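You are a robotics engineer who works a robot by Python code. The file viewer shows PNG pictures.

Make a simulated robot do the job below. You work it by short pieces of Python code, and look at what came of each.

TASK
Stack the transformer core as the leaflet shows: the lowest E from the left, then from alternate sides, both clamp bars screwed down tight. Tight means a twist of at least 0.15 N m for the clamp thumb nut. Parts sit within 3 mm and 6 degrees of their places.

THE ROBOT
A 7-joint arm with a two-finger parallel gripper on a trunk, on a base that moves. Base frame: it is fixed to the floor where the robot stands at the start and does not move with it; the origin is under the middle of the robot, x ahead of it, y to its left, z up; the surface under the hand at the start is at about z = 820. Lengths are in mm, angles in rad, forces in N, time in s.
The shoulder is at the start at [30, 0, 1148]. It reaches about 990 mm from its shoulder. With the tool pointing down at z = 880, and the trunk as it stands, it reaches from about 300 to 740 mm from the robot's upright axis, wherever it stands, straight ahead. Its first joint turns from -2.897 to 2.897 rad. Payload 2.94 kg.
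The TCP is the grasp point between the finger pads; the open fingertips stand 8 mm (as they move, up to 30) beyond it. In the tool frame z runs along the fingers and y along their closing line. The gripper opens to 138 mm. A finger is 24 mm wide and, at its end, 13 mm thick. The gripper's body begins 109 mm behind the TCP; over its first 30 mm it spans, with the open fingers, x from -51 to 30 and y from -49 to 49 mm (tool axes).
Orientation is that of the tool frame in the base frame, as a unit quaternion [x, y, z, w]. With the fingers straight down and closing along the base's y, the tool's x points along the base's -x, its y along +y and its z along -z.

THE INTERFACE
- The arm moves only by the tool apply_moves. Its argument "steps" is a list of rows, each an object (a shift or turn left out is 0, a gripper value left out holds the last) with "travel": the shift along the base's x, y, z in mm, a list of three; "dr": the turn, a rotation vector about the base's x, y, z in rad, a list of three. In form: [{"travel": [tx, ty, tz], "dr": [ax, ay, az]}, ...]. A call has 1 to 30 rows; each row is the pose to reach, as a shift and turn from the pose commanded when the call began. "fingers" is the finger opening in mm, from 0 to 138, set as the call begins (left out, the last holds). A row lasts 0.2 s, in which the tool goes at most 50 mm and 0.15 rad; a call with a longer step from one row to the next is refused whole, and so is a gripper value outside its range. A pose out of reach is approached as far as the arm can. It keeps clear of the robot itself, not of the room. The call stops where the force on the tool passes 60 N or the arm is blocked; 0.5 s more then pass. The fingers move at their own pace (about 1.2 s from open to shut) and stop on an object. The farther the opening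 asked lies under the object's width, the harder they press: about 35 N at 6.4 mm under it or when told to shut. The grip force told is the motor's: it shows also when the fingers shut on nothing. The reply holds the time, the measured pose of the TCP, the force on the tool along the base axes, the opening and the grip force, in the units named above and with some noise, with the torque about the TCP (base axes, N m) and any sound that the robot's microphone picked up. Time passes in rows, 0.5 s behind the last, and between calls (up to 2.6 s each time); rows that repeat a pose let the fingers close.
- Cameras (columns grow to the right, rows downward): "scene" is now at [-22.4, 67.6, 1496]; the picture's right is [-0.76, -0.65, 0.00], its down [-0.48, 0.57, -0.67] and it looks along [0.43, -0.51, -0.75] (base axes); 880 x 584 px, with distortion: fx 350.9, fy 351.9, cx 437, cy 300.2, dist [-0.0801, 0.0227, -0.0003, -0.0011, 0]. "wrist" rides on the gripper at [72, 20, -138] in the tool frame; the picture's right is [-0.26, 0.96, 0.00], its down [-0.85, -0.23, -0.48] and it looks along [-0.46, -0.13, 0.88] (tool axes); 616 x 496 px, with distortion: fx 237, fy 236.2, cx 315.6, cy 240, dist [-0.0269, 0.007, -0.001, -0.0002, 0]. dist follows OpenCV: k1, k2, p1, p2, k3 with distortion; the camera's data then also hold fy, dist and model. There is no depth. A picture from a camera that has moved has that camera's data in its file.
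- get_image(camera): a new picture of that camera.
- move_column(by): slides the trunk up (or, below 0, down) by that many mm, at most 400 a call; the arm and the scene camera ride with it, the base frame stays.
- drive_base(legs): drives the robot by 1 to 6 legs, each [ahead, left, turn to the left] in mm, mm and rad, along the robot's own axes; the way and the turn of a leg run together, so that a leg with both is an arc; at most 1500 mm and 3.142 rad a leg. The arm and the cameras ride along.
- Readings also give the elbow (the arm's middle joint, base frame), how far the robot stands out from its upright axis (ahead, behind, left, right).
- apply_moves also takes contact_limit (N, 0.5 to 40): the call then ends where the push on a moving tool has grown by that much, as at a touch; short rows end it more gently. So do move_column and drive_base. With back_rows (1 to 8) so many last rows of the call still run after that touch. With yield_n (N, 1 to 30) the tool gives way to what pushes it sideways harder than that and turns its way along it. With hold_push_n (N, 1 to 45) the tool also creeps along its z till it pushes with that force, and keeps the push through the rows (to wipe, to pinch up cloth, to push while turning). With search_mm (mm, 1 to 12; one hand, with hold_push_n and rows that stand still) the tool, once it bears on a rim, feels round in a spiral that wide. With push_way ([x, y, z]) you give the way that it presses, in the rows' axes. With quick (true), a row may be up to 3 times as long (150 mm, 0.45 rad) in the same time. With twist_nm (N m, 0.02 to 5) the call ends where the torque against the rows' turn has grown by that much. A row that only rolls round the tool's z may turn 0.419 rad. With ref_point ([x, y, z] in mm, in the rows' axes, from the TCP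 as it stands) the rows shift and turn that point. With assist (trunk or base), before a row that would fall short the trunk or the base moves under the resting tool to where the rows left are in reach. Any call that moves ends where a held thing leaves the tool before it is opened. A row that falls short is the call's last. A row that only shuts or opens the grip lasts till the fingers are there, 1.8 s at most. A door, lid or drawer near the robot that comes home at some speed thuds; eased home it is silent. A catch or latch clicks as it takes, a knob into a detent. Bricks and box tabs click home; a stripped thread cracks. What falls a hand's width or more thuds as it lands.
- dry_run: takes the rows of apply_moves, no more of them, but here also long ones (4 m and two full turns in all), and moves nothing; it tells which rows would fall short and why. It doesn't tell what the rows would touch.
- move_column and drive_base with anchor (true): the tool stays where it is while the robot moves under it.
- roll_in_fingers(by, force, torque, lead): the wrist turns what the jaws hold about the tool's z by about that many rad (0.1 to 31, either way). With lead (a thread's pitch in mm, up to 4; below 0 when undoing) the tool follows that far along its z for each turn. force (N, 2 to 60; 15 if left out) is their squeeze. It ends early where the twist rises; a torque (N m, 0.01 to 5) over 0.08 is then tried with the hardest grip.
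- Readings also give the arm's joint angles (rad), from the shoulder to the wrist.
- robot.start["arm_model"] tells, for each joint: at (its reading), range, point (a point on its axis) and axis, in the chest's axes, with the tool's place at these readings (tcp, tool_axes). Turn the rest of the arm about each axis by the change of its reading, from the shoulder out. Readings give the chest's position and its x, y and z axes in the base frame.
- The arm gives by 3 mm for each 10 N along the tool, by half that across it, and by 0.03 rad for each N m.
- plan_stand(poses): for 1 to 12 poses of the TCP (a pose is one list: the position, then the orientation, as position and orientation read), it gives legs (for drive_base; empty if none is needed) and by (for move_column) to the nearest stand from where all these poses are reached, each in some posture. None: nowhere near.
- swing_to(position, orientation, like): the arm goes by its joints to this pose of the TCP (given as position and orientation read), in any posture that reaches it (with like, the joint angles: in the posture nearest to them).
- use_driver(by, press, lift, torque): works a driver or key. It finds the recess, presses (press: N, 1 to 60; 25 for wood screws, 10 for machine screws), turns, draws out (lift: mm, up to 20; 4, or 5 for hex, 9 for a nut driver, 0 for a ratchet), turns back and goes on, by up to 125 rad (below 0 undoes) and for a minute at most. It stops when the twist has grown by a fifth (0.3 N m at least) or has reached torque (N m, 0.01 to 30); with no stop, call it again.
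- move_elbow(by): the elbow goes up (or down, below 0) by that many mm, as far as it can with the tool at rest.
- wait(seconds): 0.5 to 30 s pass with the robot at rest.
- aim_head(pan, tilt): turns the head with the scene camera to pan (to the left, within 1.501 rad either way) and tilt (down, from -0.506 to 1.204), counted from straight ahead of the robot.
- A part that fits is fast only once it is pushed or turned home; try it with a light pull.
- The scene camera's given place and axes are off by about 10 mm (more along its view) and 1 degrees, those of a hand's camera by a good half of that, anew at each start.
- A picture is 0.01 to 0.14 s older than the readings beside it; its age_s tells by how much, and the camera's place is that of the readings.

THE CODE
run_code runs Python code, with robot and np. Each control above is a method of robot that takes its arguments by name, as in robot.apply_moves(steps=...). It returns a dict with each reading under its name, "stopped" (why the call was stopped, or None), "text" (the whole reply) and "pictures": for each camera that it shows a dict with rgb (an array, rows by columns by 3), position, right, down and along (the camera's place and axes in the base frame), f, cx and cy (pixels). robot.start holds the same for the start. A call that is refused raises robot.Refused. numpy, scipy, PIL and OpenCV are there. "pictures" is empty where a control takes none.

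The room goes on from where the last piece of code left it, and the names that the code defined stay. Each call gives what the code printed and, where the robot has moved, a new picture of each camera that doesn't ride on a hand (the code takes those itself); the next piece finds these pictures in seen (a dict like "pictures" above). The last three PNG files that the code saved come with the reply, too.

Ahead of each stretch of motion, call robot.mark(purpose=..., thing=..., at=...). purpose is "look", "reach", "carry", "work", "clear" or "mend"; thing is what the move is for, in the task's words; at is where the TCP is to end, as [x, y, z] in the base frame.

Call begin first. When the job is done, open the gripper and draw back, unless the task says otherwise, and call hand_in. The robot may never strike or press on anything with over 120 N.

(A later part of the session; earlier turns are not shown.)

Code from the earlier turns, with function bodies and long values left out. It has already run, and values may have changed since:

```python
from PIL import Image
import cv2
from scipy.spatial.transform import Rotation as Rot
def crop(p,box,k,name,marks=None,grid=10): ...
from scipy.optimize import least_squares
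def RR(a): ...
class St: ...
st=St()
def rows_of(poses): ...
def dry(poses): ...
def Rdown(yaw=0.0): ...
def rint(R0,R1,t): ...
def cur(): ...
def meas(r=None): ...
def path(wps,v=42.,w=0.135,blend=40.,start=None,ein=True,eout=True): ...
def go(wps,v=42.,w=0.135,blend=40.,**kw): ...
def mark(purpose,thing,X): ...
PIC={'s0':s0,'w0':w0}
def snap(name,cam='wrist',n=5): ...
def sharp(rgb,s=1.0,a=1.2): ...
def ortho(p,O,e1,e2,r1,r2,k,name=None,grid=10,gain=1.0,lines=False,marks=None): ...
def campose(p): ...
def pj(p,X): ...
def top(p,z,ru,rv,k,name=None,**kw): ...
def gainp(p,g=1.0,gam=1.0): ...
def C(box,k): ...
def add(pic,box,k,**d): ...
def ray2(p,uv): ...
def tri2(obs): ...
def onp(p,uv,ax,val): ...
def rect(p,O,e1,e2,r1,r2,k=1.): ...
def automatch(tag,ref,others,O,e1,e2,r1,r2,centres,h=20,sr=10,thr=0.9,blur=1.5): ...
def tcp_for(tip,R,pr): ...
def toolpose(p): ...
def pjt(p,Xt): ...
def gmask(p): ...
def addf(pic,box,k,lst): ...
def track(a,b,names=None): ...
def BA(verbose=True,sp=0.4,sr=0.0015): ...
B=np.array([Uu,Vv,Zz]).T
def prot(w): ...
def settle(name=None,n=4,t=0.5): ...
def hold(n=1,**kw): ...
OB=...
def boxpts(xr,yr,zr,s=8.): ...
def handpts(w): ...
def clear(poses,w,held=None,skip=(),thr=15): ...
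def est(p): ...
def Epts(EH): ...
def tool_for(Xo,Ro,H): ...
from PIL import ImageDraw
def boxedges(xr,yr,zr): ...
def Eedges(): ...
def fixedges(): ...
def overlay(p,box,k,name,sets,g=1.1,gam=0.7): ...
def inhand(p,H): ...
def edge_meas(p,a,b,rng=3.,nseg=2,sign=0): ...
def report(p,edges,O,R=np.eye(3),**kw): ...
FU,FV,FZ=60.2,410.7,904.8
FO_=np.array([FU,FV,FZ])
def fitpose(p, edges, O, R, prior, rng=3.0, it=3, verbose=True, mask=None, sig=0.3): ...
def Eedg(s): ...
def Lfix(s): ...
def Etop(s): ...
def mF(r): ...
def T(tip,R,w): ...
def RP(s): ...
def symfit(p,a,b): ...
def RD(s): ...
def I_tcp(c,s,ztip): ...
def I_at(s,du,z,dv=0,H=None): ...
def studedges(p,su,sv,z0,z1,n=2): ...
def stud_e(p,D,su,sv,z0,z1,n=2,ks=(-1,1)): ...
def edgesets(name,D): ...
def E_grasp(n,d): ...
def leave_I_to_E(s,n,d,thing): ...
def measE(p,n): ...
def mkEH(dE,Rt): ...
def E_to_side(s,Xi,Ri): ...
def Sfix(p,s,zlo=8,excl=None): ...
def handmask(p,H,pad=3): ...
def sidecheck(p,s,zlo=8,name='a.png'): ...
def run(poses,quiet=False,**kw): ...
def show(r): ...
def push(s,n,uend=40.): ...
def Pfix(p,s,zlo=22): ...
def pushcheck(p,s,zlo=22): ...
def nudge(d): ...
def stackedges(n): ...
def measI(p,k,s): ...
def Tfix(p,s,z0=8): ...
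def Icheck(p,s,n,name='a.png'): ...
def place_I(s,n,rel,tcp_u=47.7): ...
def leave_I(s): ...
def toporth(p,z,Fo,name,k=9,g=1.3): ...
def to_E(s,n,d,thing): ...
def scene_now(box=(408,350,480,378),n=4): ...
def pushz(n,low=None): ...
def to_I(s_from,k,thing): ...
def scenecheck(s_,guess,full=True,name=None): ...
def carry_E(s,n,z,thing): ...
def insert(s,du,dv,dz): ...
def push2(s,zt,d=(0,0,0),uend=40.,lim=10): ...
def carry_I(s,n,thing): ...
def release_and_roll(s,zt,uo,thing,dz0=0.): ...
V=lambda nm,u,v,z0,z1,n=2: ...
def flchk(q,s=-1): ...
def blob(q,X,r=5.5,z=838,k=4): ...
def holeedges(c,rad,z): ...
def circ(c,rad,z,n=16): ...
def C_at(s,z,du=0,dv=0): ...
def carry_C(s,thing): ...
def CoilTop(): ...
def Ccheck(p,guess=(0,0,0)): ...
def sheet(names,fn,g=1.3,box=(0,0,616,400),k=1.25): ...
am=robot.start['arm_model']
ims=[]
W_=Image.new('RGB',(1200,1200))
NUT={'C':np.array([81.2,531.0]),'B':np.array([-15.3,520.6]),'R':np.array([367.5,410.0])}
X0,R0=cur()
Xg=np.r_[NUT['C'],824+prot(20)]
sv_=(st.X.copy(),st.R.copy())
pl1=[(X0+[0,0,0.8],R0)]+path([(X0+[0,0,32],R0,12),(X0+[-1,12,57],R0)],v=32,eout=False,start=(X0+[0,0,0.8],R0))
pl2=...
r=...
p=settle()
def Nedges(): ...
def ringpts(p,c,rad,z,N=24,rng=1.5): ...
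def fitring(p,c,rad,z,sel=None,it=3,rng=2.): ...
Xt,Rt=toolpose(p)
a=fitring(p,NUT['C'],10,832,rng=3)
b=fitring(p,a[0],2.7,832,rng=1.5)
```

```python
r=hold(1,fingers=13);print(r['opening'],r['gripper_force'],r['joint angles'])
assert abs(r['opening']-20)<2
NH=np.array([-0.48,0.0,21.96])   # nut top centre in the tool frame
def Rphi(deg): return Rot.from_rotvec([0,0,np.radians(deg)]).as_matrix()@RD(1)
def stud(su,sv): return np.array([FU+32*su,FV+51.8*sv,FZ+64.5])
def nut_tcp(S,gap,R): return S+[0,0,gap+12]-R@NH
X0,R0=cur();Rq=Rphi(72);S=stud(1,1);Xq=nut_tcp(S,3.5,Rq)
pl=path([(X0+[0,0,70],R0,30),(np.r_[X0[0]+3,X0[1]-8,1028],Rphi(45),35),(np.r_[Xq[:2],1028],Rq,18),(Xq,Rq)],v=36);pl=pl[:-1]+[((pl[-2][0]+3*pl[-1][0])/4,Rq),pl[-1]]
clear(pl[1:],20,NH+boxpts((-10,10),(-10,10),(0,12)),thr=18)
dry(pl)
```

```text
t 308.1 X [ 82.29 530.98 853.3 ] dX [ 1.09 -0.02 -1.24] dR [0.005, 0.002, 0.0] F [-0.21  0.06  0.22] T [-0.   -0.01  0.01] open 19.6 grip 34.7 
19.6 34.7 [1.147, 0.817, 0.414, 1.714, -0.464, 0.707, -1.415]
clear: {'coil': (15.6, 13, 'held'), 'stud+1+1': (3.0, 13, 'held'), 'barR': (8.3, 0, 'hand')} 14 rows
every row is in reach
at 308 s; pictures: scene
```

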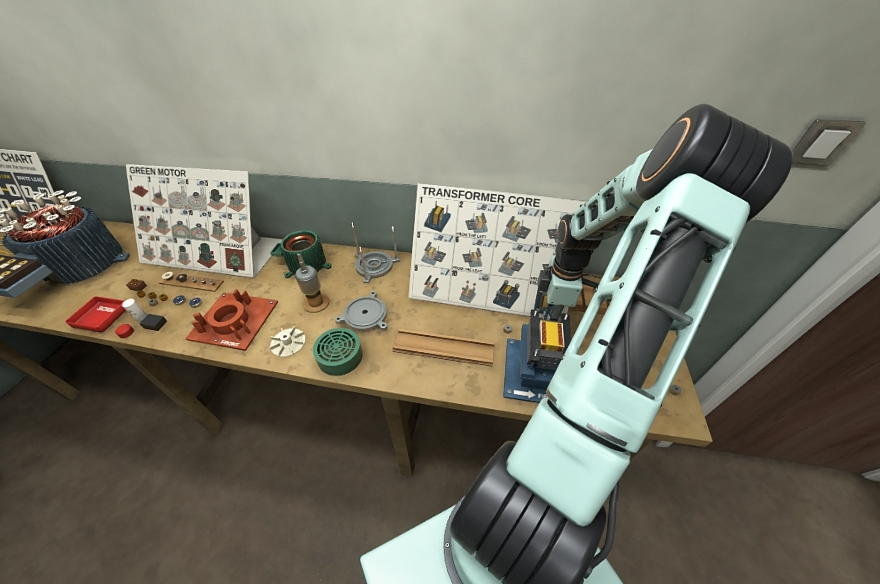

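```python
mark('carry','clamp thumb nut 1',nut_tcp(S,0,Rq))
r=run(pl);print(r['stopped'],r['joint angles'])
p=settle(t=0.8,n=6);PIC['n1b']=p
Xt,Rt=toolpose(p);off=Xt-p['cmd'][0]
N_=Xt+Rt@NH
a=fitring(p,N_,10,N_[2],rng=1.5,sel=lambda a:abs(np.cos(a-np.arctan2(Rt[1,0],Rt[0,0])))>0.4);b=fitring(p,N_,2.8,N_[2],rng=1.5);print(a,b,'in hand',Rt.T@(np.r_[b[0],N_[2]]-Xt))
def fixmodel():
    E=[np.array(boxedges((-22.5,22.5),(-30.6,30.6),(58.2,58.2)))]
    for s in(-1,1): E.append(np.array(boxedges(tuple(sorted((24*s,40*s))),(-66,66),(50,50))))
    for su in(-1,1):
        for sv in(-1,1): E+=[circ((32*su,51.8*sv),2.6,64.5),circ((32*su,51.8*sv),2.6,50)]
    return np.concatenate(E)
overlay(p,(230,150,450,370),5,'a.png',[(FO_+off+fixmodel(),(255,0,0)),(circ(b[0],2.8,N_[2]),(0,255,0))])
crop(gainp(p,1.1,0.8),(230,150,450,370),5,'b.png')
```

```text
t 311.4 X [  92.41  462.81 1004.7 ] dX [ 0.06 -0.14 -2.06] dR [0.002, 0.002, 0.002] F [-1.3 -0.1  0. ] T [0.03 0.03 0.  ] open 19.6 grip 34.4 
None [1.588, 0.503, 0.874, 1.895, -0.466, 0.962, -2.681]
None tool [  91.49  463.45 1005.21] tool-cmd [-0.86  0.5  -1.55] rot mrad [0.06 2.75 1.72] read-cmd [ 0.18  0.2  -1.76] F [ 0.28 -0.04  0.8 ] T [-0.    0.02  0.02] open 19.6 grip 34.7
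(array([ 91.27, 462.9 ]), np.float64(10.338515724823987), 18, np.float64(0.15729230230287167)) (array([ 91.21, 462.87]), np.float64(2.8297616895756037), 24, np.float64(0.09592991674465662)) in hand [-0.63 -0.03 21.96]
at 312 s; pictures: scene, a.png, b.png
```

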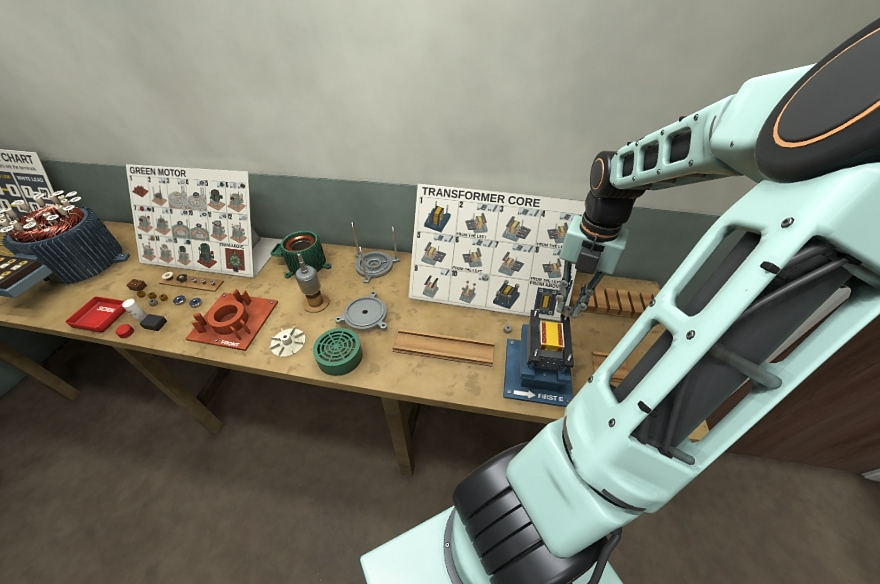

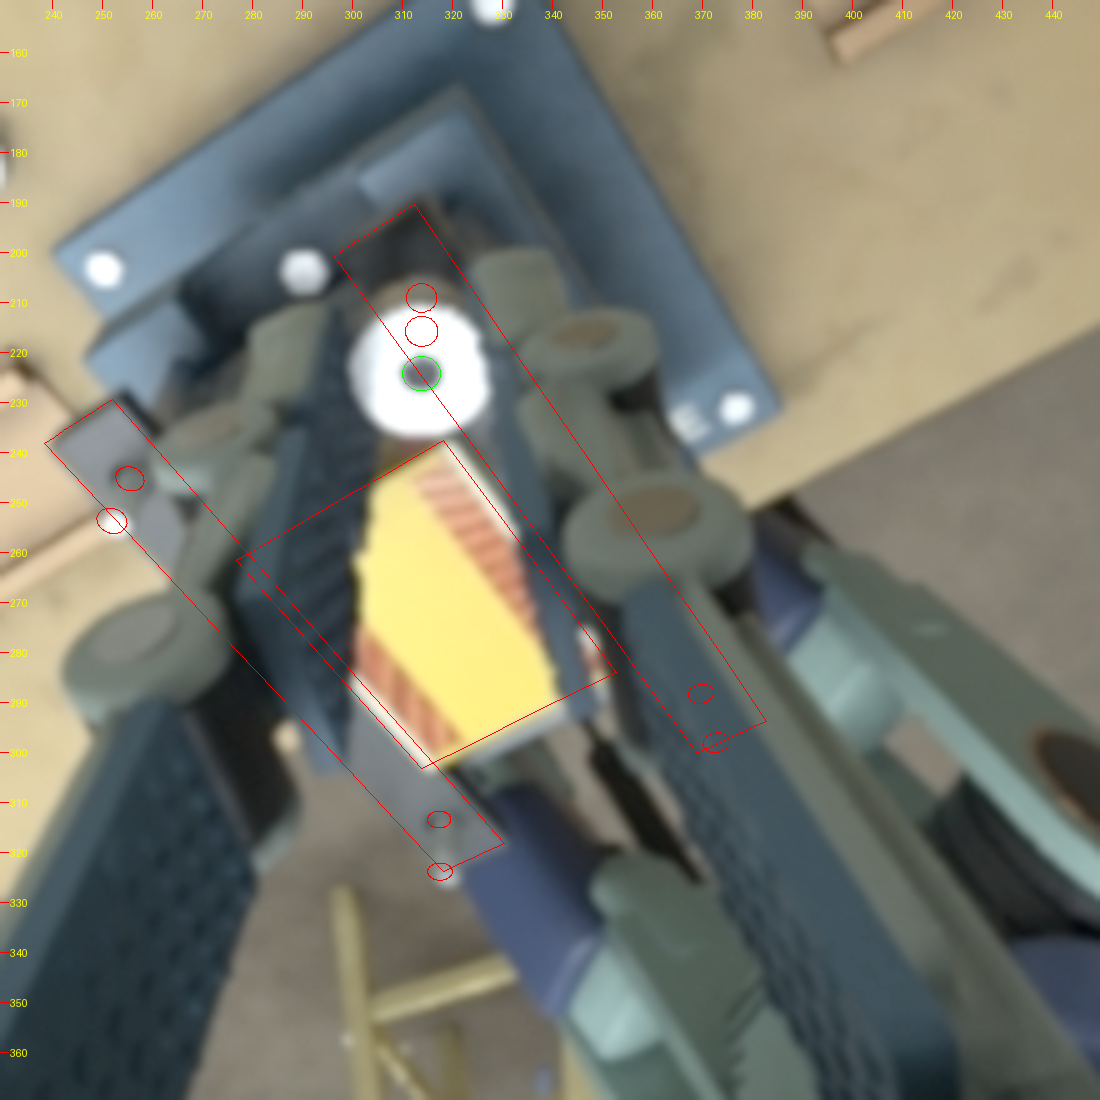

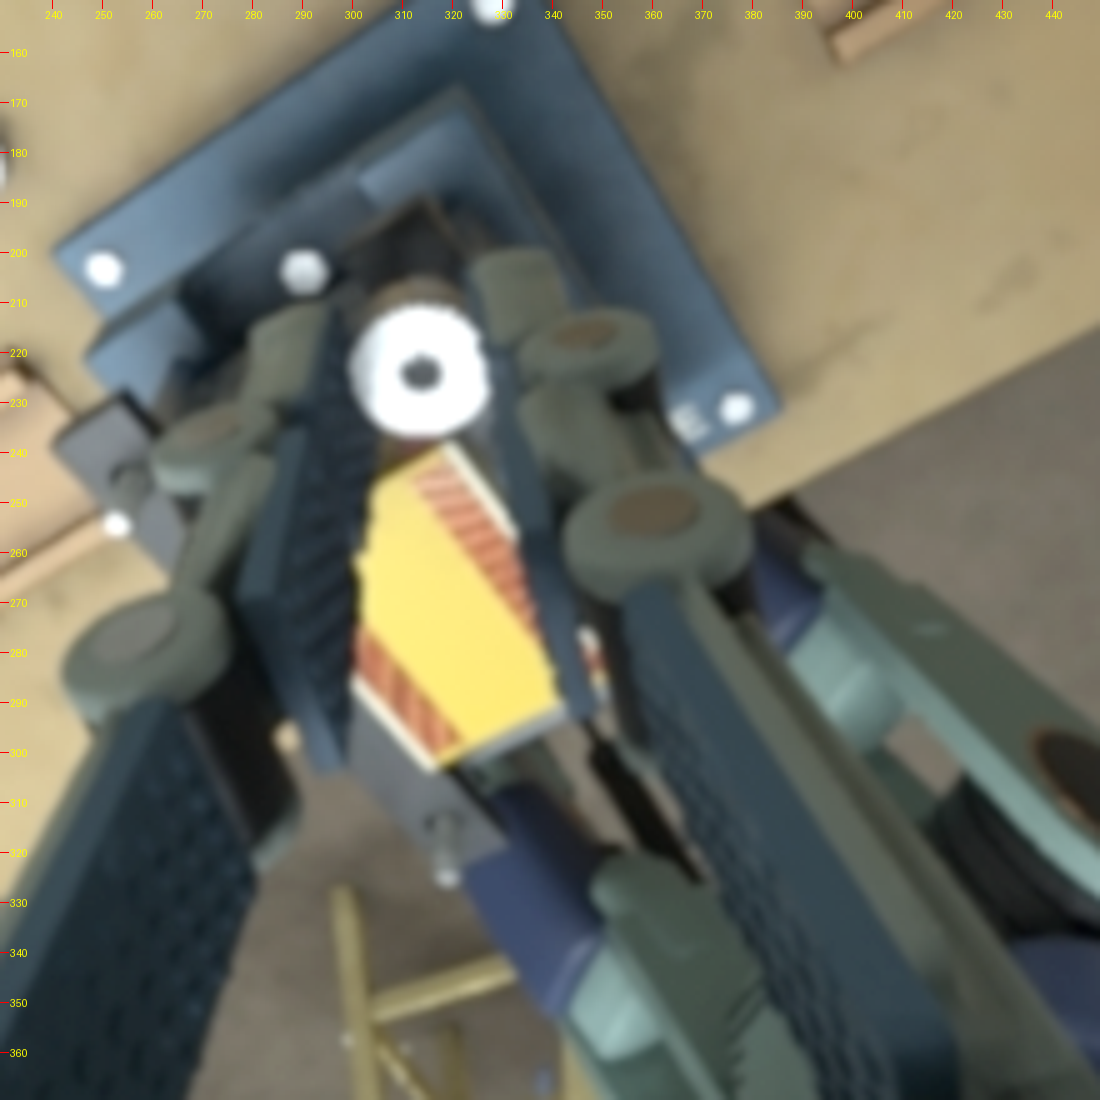

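```python
FE={'s--':(-32,-51.8,64.5),'s-+':(-32,51.8,64.5),'s+-':(32,-51.8,64.5),'s++':(32,51.8,64.5)}
q=PIC['n1b'];off=toolpose(q)[0]-q['cmd'][0]
for nm,uv,z in [('b-+',(250.2,203.5),829),('b++',(328,150),829),('b+-',(376.8,231.2),829),('p+',(290.3,203.8),890)]:
    print(nm,onp(q,uv,2,z)-FO_-off)
q=PIC['c5'];off=toolpose(q)[0]-q['cmd'][0];print(onp(q,(252,168),2,829)-FO_-off)
q=PIC['c2'];off=toolpose(q)[0]-q['cmd'][0];print(onp(q,(230.6,110.5),2,829)-FO_-off)
FE.update({'b++':(65,70,-75.5),'b-+':(-65,70,-75.5),'b+-':(65,-70,-75.5),'b--':(-65,-70,-75.5),'p+':(0,57,-15)})
pics=['c2','c3','c5','c6','i7hover','i7set2','i15','i16','i12','n1b']
W_=Image.new('RGB',(9*120,len(pics)*120))
for j,k in enumerate(pics):
    q=PIC[k];off=toolpose(q)[0]-q['cmd'][0] if 'cmd' in q else 0
    for i,(nm,X) in enumerate(FE.items()):
        uv=pj(q,FO_+off+np.array(X))[0];b=(int(uv[0])-10,int(uv[1])-10,int(uv[0])+10,int(uv[1])+10)
        im=crop(q,b,6,'tmp.png',marks=[uv],grid=0);ImageDraw.Draw(im).text((2,2),k+' '+nm,fill=(255,0,0));W_.paste(im,(i*120,j*120))
W_.save('a.png')
```

```text
b-+ [-63.42  66.96 -74.25]
b++ [ 63.62  67.32 -74.25]
b+- [ 63.86 -68.9  -74.25]
p+ [  0.1   50.98 -13.25]
[ 62.9   68.26 -75.54]
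[ 62.04  67.54 -75.54]
at 312 s; pictures: tmp.png, a.png
```

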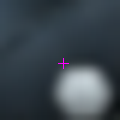

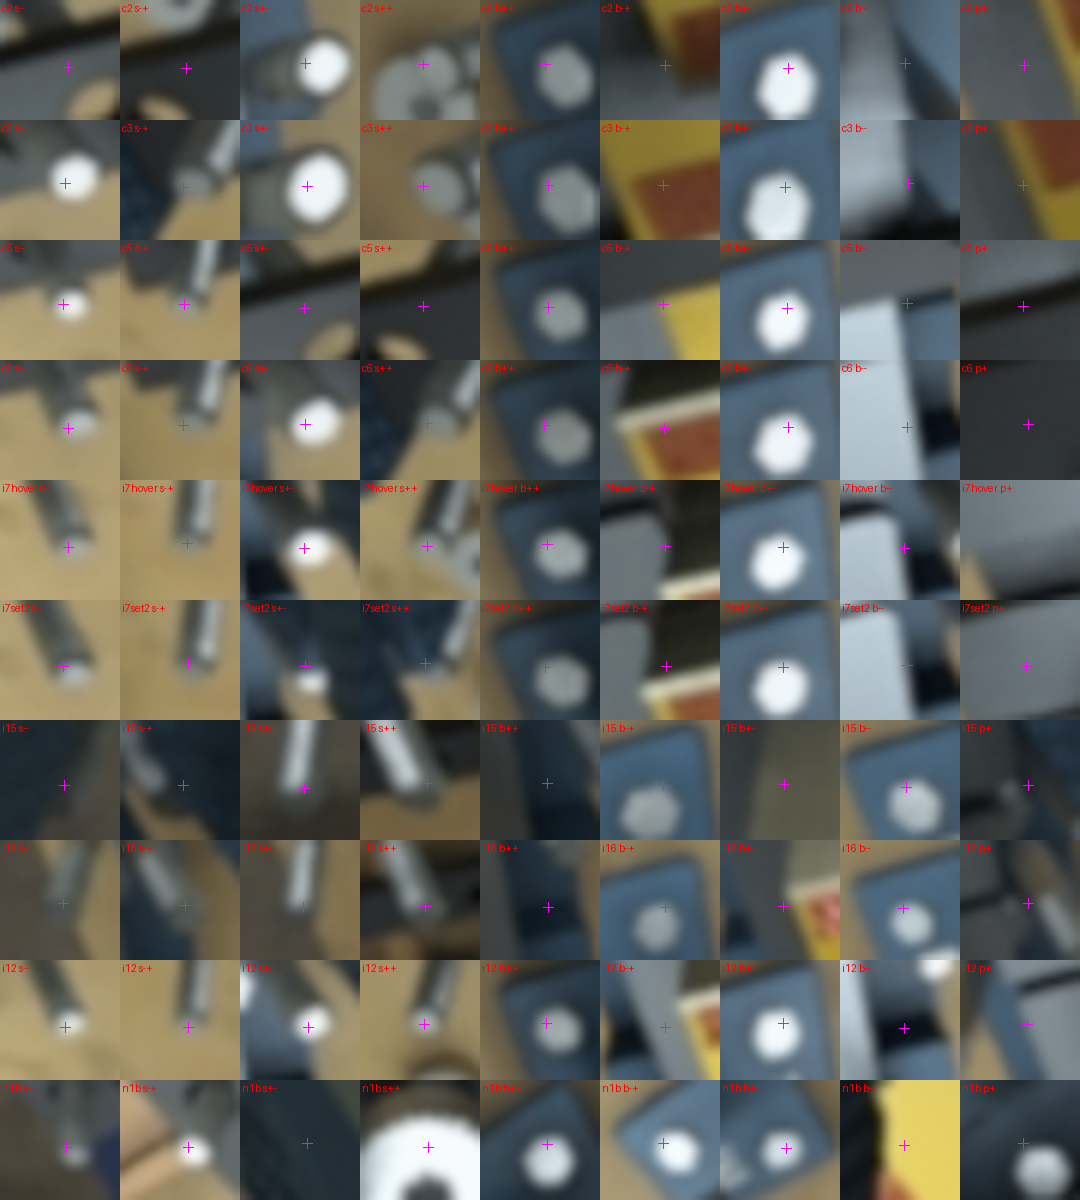

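```python
def fingermask(p,w,grow=2.0):
    # True where the fingers / nut do not hide the view
    Xt,Rt=toolpose(p);m=np.ones((496,616),np.uint8);pr=prot(w)
    for s in(-1,1):
        yr=lambda a,b:tuple(sorted((s*a,s*b)))
        for bx in [((-12,12),yr(w/2,w/2+13),(pr-28,pr)),((-13,13),yr(w/2,w/2+22),(pr-60,pr-28)),((-16,16),yr(w/2+2,w/2+24),(pr-85,pr-60)),((-16,16),yr(min(w/2+6,20),max(w/2+22,40)),(-109,pr-85))]:
            P=np.array([[x,y,z] for x in bx[0] for y in bx[1] for z in bx[2]],float);uv=pj(p,Xt+P@Rt.T)
            cv2.fillConvexPoly(m,cv2.convexHull(np.round(uv).astype(np.int32)),0)
    a=np.linspace(0,6.3,20);P=np.vstack([np.c_[10.3*np.cos(a),10.3*np.sin(a),np.full(20,z)] for z in(0,12)])+NH
    cv2.fillConvexPoly(m,cv2.convexHull(np.round(pj(p,Xt+P@Rt.T)).astype(np.int32)),0)
    m[375:]=0
    return cv2.erode(m,np.ones((int(2*grow+1),)*2,np.uint8))>0
def CoilSegs(HU=22.45,HV=30.45,HT=58.2):
    return [('tR',(HU,-30,HT),(HU,30,HT),{'n':10}),('tL',(-HU,-30,HT),(-HU,30,HT),{'n':10}),('tN',(-22,-HV,HT),(22,-HV,HT),{'n':8}),('tF',(-22,HV,HT),(22,HV,HT),{'n':8})]
mk=fingermask(p,20,grow=1)
Xt,Rt=toolpose(p);off=Xt-p['cmd'][0]
Fo,Fr=fitpose(p,CoilSegs(),FO_+off,np.eye(3),[1.5,1.5,.7,.002,.002,.004],verbose=2,rng=2,mask=mk)
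for uv in [(252.9,254.4),(319.2,325.0)]: print(Fr.T@(onp(p,uv,2,Fo[2]+64.5)-Fo))
Nb=Xt+Rt@(np.array([-0.6,0,21.96])+[0,0,12]);print('nut bottom rel',Fr.T@(Nb-Fo))
q=dict(p);q['rgb']=(p['rgb']*(0.6+0.4*mk[...,None])).astype(np.uint8)
overlay(q,(230,170,400,340),6.5,'a.png',[(Fo+fixmodel()@Fr.T,(255,0,0))])
```

```text
d [ 0.96 -0.21  1.25] mrad [-0.44  0.6  -1.1 ] sd [0.49 0.54 0.78] [2.04 2.12 4.04] rms 0.31
   [('tR', -0.81), ('tL', 0.05), ('tL', 0.13), ('tL', 0.17), ('tN', -0.45), ('tN', -0.35), ('tN', 0.04), ('tN', 0.13), ('tN', 0.17), ('tF', 0.1), ('tF', 0.02)]
[-32.06  51.35  64.5 ]
[-31.7  -52.9   64.46]
nut bottom rel [30.81 51.91 66.8 ]
at 312 s; pictures: a.png
```

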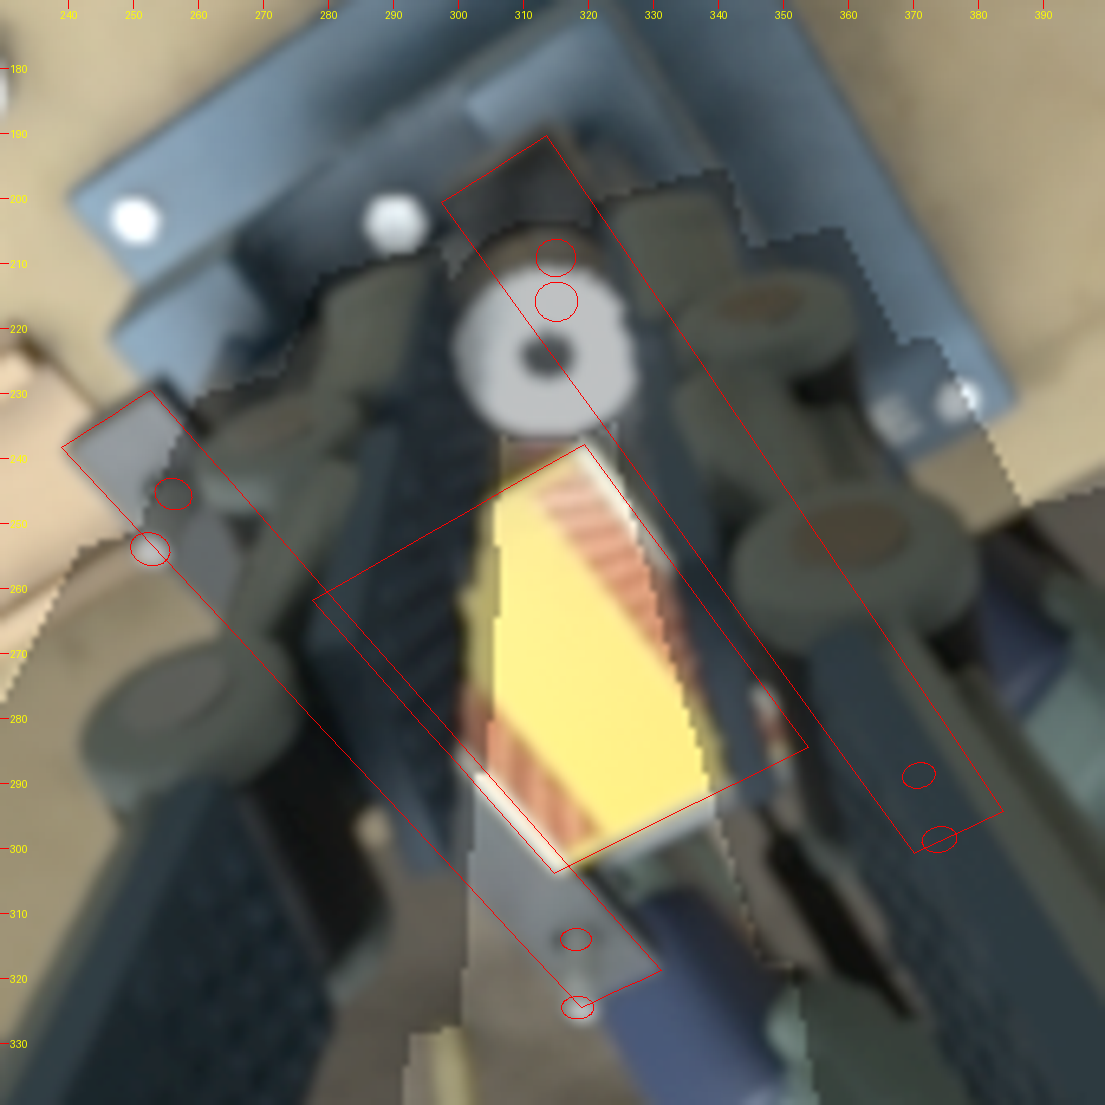

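```python
X0,R0=cur();d=np.array([0.75,-0.35,0])
r=run([(X0+d+[0,0,-z],R0) for z in (0.3,1.3,2.3,3.3,4.3,5.3,6.3,7.3,8.3)],contact_limit=3);print(r['stopped']);print(r['text'])
p=settle(t=0.6,n=6);PIC['n1c']=p
def ncheck(p,w=20,guess=(0,0,0),name='a.png',box=(230,170,400,340)):
    mk=fingermask(p,w,grow=0);Xt,Rt=toolpose(p);off=Xt-p['cmd'][0]
    Fo,Fr=fitpose(p,CoilSegs(),FO_+off+guess,np.eye(3),[1.5,1.5,.7,.002,.002,.004],verbose=2,rng=2,mask=mk)
    N_=Xt+Rt@NH;b=fitring(p,N_,2.8,N_[2],rng=1.5);h=Rt.T@(np.r_[b[0],N_[2]]-Xt)
    Nb=Xt+Rt@(h+[0,0,12]);print('nut in hand',h,'bottom rel',Fr.T@(Nb-Fo),'by cmd',p['cmd'][0]+p['cmd'][1]@(h+[0,0,12])-FO_)
    overlay(p,box,1100/(box[2]-box[0]),name,[(Fo+fixmodel()@Fr.T,(255,0,0))])
    return Fo,Fr
Fo,Fr=ncheck(p)
```

```text
t 314.5 X [ 93.37 462.54 998.4 ] dX [ 0.27 -0.07 -0.06] dR [-0.0, 0.002, 0.0] F [-0.14 -0.48  0.2 ] T [-0.01 -0.02  0.03] open 18.6 grip 34.9 
None
clock: 314.5
position: [312.9, -353.2, 998.4]
orientation: [0.887, -0.462, 0.0, -0.001]
wrist_force: [-0.3, 0.4, 0.2]
torque: [-0.01, 0.02, 0.03]
opening: 18.6
gripper_force: 34.9
joint angles: [1.58, 0.517, 0.862, 1.897, -0.476, 0.948, -2.674]
elbow: [51.5, -197.2, 1450.7]
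joints allow a turn about the tool's z of: [6.283, -0.873]
trunk travel left (down, up): [-368.0, 86.0]
robot x, y, heading: [1.5, -1.5, 0.004]
stands out: [369.0, 283.0, 283.0, 446.0]
chest position: [-0.5, -0.0, 1147.7]
chest axes: [[1.0, 0.0, 0.0001], [0.0, 1.0, -0.0001], [-0.0001, 0.0001, 1.0]]
head pan, tilt: [-0.45, 0.799]
None tool [ 93.22 462.36 999.35] tool-cmd [ 0.12 -0.25  0.89] rot mrad [ 1.23  3.02 -0.19] read-cmd [ 0.27 -0.07 -0.06] F [-0.86  0.48 -1.5 ] T [ 0.01 -0.02  0.01] open 18.6 grip 34.9
  d [ 0.7  -0.15  1.26] mrad [-0.27  0.75 -6.61] sd [0.32 0.47 0.62] [1.99 2.18 5.49] rms 0.20
   [('tR', -0.25), ('tR', -0.18), ('tR', -0.19), ('tL', 0.22), ('tL', 0.26), ('tL', 0.33), ('tN', -0.32), ('tN', -0.13), ('tN', 0.13), ('tN', 0.01), ('tN', 0.18), ('tN', 0.17), ('tF', -0.06), ('tF', -0.02)]
nut in hand [-0.49  0.02 21.96] bottom rel [31.57 51.82 58.48] by cmd [32.76 51.43 59.7 ]
at 315 s; pictures: scene, a.png
```

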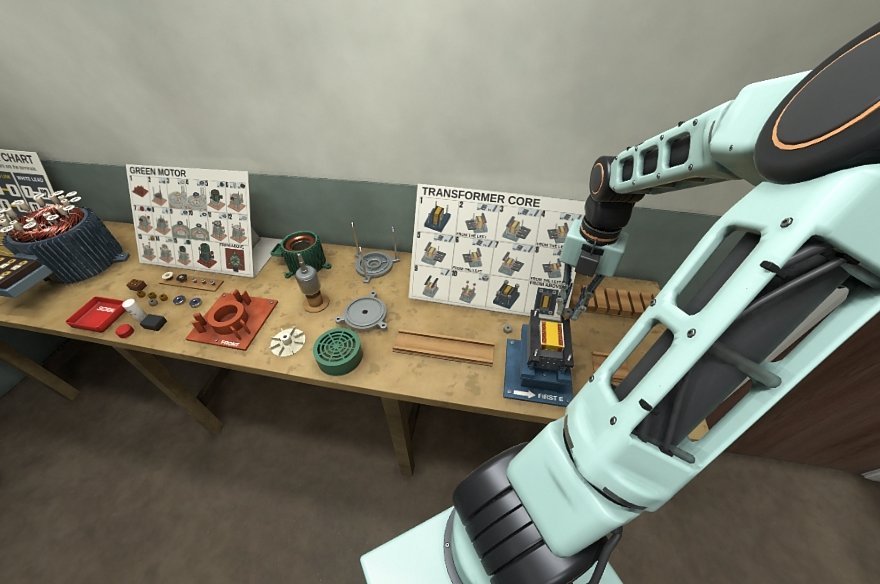

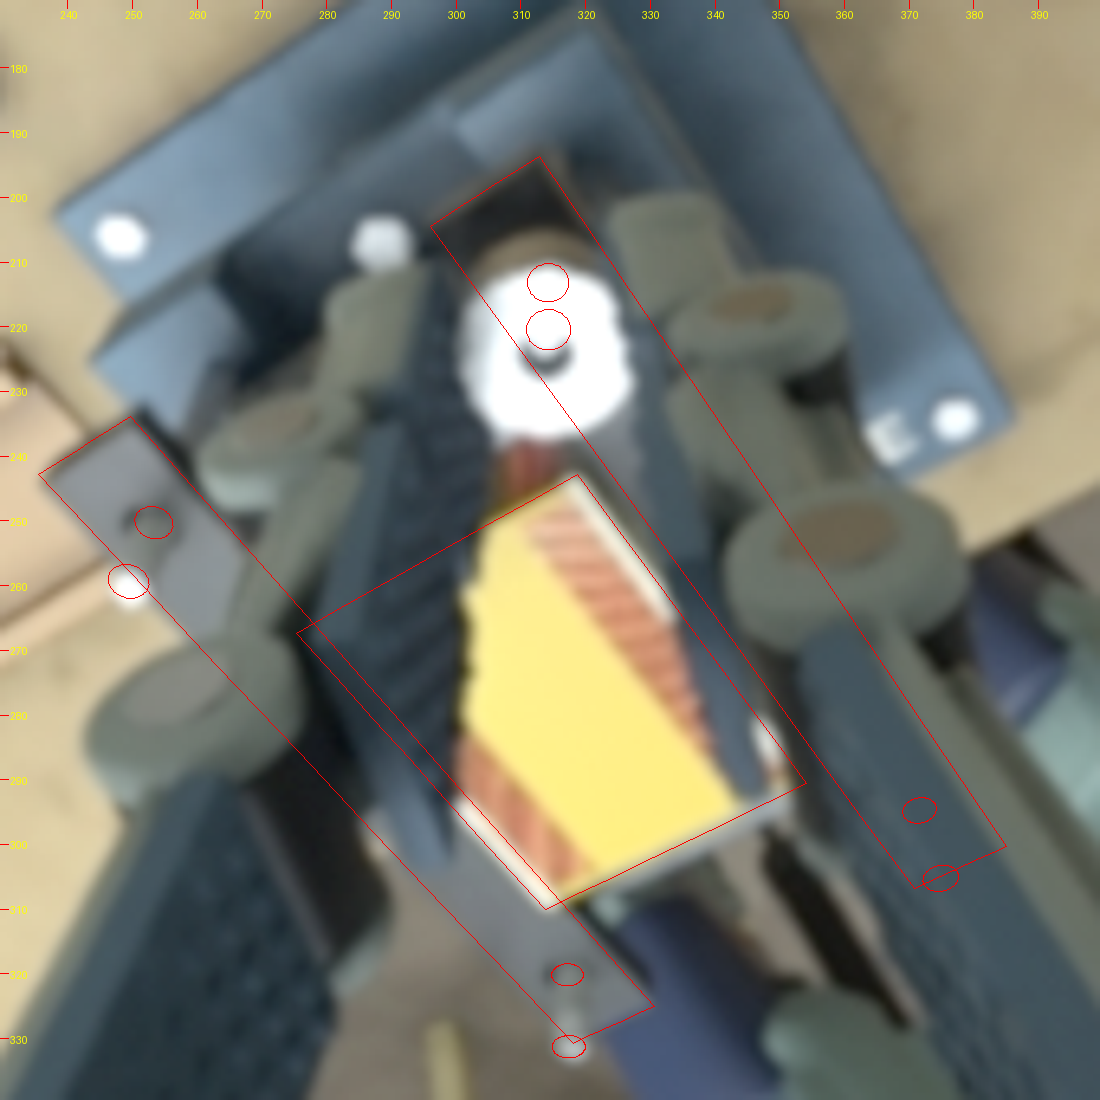

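```python
X0,R0=cur()
r=run([(X0+[0,0,-z],R0) for z in (0.7,1.4,2.1,2.8,3.5,4.2,4.9,5.6,6.3,7)],contact_limit=3);print(r['stopped']);print(r['text'][:330])
p=settle(t=0.5,n=6);PIC['n1d']=p
Fo,Fr=ncheck(p)
crop(gainp(p,0.8,1.0),(280,190,350,260),14,'b.png')
```

```text
t 317.5 X [ 93.63 461.86 991.6 ] dX [ 0.53 -0.75 -0.56] dR [-0.0, 0.002, 0.0] F [ 0.  -1.  -1.1] T [-0.03 -0.02 -0.02] open 18.6 grip 34.6 STOP stopped in row 9: the force on the tool changed by as much as was asked; the commanded pose now lies on the row's line, as far along as the tool got
stopped in row 9: the force on the tool changed by as much as was asked; the commanded pose now lies on the row's line, as far along as the tool got
clock: 317.5
position: [312.2, -353.0, 991.6]
orientation: [0.887, -0.462, 0.0, -0.001]
wrist_force: [-0.8, 0.6, -1.1]
torque: [0.0, 0.04, -0.02]
opening: 18.6
gripper_force: 34.6
joint angles: [1.573, 0.525, 0.853, 1.906, -0.487, 0.934, -2.665]
elbow: [55.4, -202.5, 1447.4]
joints allow a turn about the tool's z of: [6.283, -0.
None tool [ 93.53 461.91 991.72] tool-cmd [ 0.43 -0.7  -0.44] rot mrad [-2.04  2.3  -1.26] read-cmd [ 0.53 -0.75 -0.56] F [-0.35 -2.02 -0.2 ] T [-0.01  0.01 -0.03] open 18.6 grip 35.2
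  d [1.3  0.42 1.67] mrad [-0.47  0.77 -6.02] sd [0.33 0.48 0.63] [2.05 2.2  5.03] rms 0.18
   [('tR', -0.19), ('tR', -0.18), ('tR', -0.19), ('tL', 0.26), ('tL', 0.19), ('tL', 0.26), ('tN', -0.1), ('tN', -0.02), ('tN', -0.09), ('tN', 0.31), ('tF', -0.03), ('tF', 0.03)]
nut in hand [-0.76  0.02 21.96] bottom rel [30.96 50.85 51.78] by cmd [32.69 51.18 53.4 ]
at 318 s; pictures: scene, a.png, b.png
```

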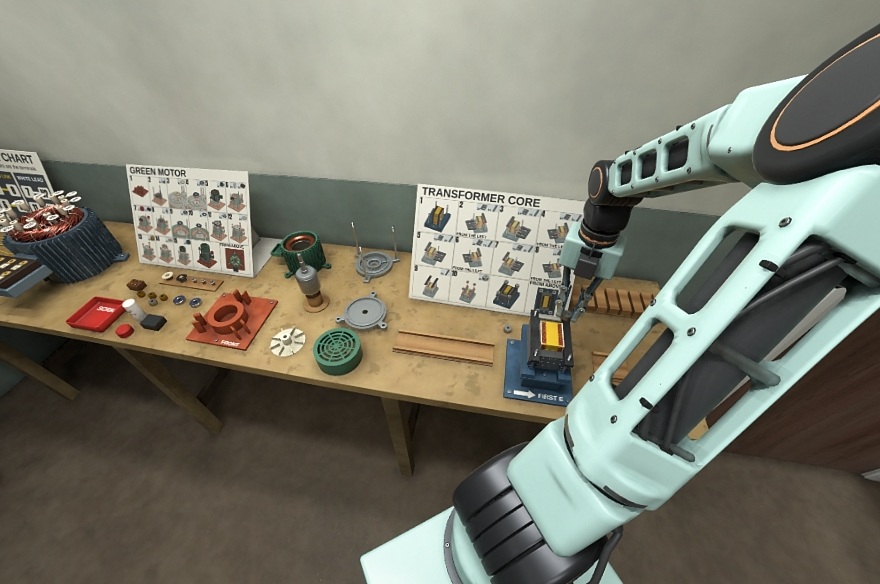

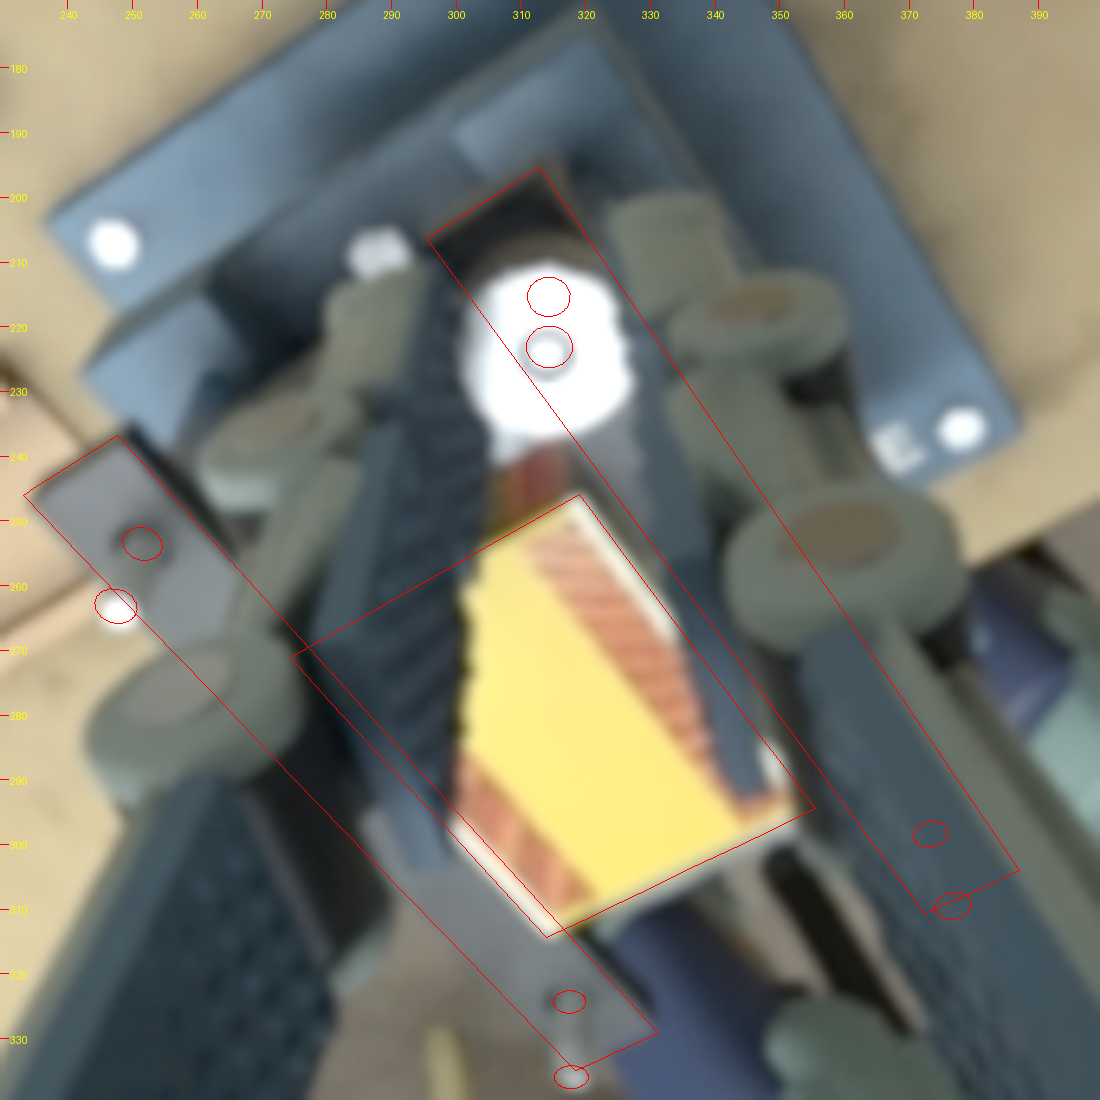

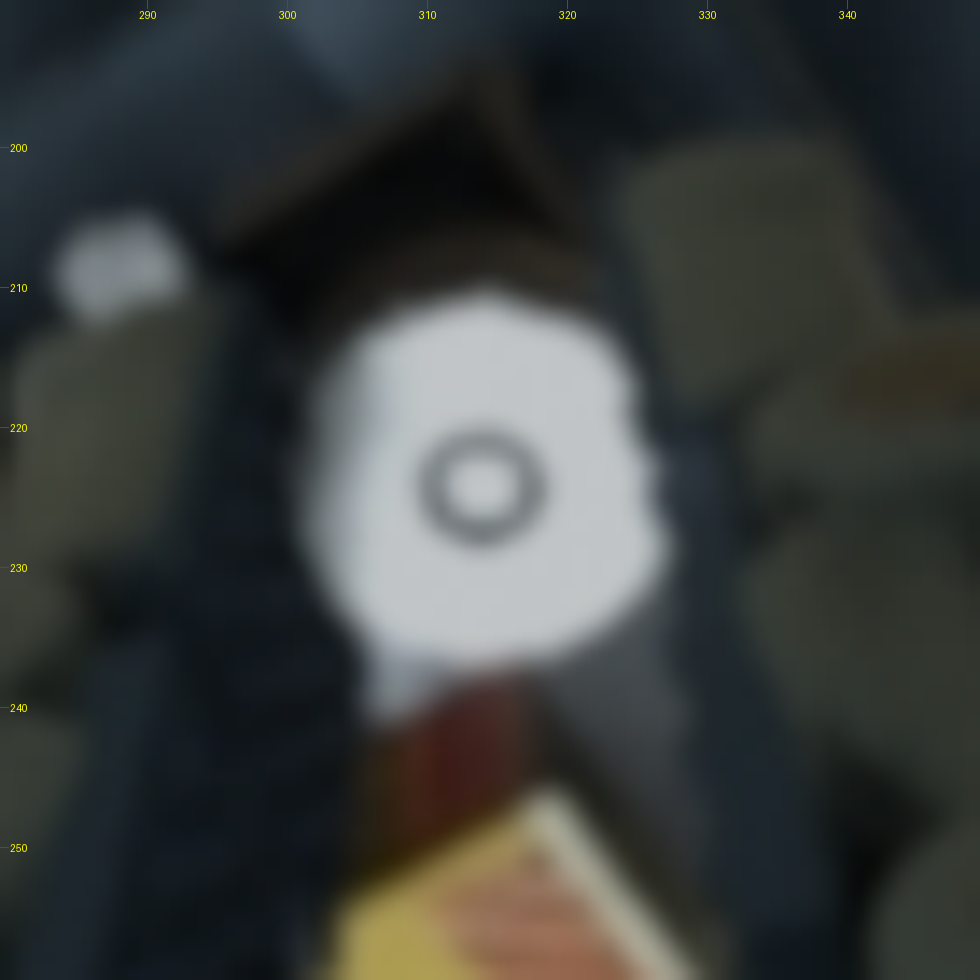

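```python
def coilgap(ax_deg,w,su=1,sv=1):
    a=np.radians(ax_deg);e=np.array([np.cos(a),np.sin(a)]);t=np.array([-e[1],e[0]]);best=1e9
    for s in(-1,1):
        xs,ys=np.meshgrid(np.linspace(-12,12,49),np.linspace(w/2,w/2+13,27));P=np.array([32*su,51.8*sv])+xs.reshape(-1,1)*t+s*ys.reshape(-1,1)*e
        d=np.abs(P)-[22.5,30.5];dist=np.where((d<0).all(1),d.max(1),np.linalg.norm(np.maximum(d,0),axis=1));best=min(best,dist.min())
    return best
for a in range(30,-100,-5): print(a,round(coilgap(a,19),1),round(coilgap(a,28),1))
print(st.last['text'][-420:])
```

```text
30 -0.3 -2.6
25 0.9 -1.0
20 2.3 0.8
15 3.9 2.7
10 5.6 4.8
5 7.4 7.0
0 9.3 9.3
-5 10.2 10.6
-10 11.1 11.9
-15 12.2 13.3
-20 13.3 14.8
-25 14.4 16.3
-30 13.2 16.1
-35 12.0 14.5
-40 10.9 12.9
-45 9.8 11.3
-50 9.0 9.7
-55 8.0 8.2
-60 6.9 6.9
-65 5.6 5.6
-70 4.2 4.2
-75 2.7 2.7
-80 1.1 1.1
-85 -0.6 -0.6
-90 -1.2 -2.5
-95 -0.4 -4.6
orque: [0.01, 0.0, -0.03]
opening: 18.6
gripper_force: 35.2
joint angles: [1.573, 0.525, 0.853, 1.906, -0.487, 0.934, -2.665]
elbow: [55.4, -202.5, 1447.4]
trunk travel left (down, up): [-368.0, 86.0]
robot x, y, heading: [1.5, -1.5, 0.004]
stands out: [369.0, 283.0, 283.0, 445.0]
chest position: [-0.4, -0.0, 1147.7]
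chest axes: [[1.0, 0.0, 0.0], [0.0, 1.0, -0.0001], [0.0, 0.0001, 1.0]]
head pan, tilt: [-0.45, 0.799]
at 318 s; pictures: none, as the robot has not moved
```

```python
def sync(r):
    st.last=r;Xm,Rm=meas(r);st.X=B@Xm;st.R=B@Rm
def phi_of(R): return np.degrees(np.arctan2(R[1,0],R[0,0]))
X0,R0=cur();print(phi_of(R0))
mark('work','clamp thumb nut 1',X0)
pl=[(X0,Rphi(a)) for a in (72,66,54,42,30,20,20)]
r=robot.apply_moves(steps=rows_of(pl),hold_push_n=4,twist_nm=0.1);print(r['text'][:600]);st.last=r
Xm,Rm=meas(r);print(Xm-X0,phi_of(Rm))
```

```text
72.00000000000001
clock: 319.7
position: [312.0, -353.1, 991.5]
orientation: [-0.597, 0.802, 0.002, 0.001]
wrist_force: [-2.5, 2.7, 2.4]
torque: [-0.01, -0.05, 0.02]
opening: 18.6
gripper_force: 34.5
joint angles: [1.408, 0.456, 0.632, 1.902, -0.337, 0.892, -1.887]
elbow: [77.6, -176.7, 1458.4]
joints allow a turn about the tool's z of: [6.109, -1.745]
trunk travel left (down, up): [-368.0, 86.0]
robot x, y, heading: [1.5, -1.5, 0.004]
stands out: [367.0, 283.0, 283.0, 441.0]
chest position: [-0.7, 0.1, 1147.7]
chest axes: [[1.0, 0.0, 0.0004], [0.0, 1.0, -0.0002], [-0.0004, 0.0002, 1.0]]
head pan, tilt: [-0.45,
[ 0.73 -0.85 -0.66] 20.376954435064686
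at 320 s; pictures: scene
```

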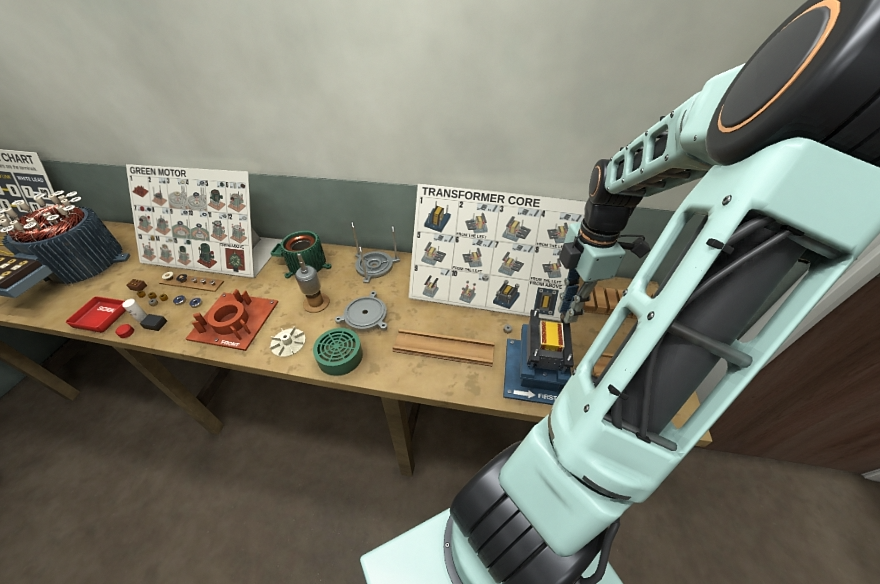

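```python
st.X=B@(X0+[0,0,-0.7]);st.R=B@Rphi(20)
p=settle(t=0.5,n=6);PIC['n1e']=p
Fo,Fr=ncheck(p,w=19)
crop(gainp(p,1.5,0.7),(270,180,360,270),12,'b.png')
```

```text
None tool [ 92.75 461.49 991.89] tool-cmd [-0.35 -1.12  0.43] rot mrad [-1.62  3.68  5.16] read-cmd [ 0.73 -0.85  0.04] F [-0.91 -3.44  2.6 ] T [0.01 0.05 0.  ] open 18.6 grip 35.0
  d [ 1.06  0.02 -0.21] mrad [ 0.04  0.08 -0.14] sd [0.33 0.3  0.57] [1.98 2.   3.69] rms 0.12
   [('tR', 0.12), ('tR', -0.08), ('tR', -0.07), ('tR', -0.0), ('tR', 0.01), ('tN', 0.2), ('tN', 0.08), ('tN', -0.24), ('tF', -0.05)]
nut in hand [-0.82  0.07 21.96] bottom rel [30.96 51.49 52.92] by cmd [32.15 51.56 52.7 ]
at 320 s; pictures: scene, a.png, b.png
```

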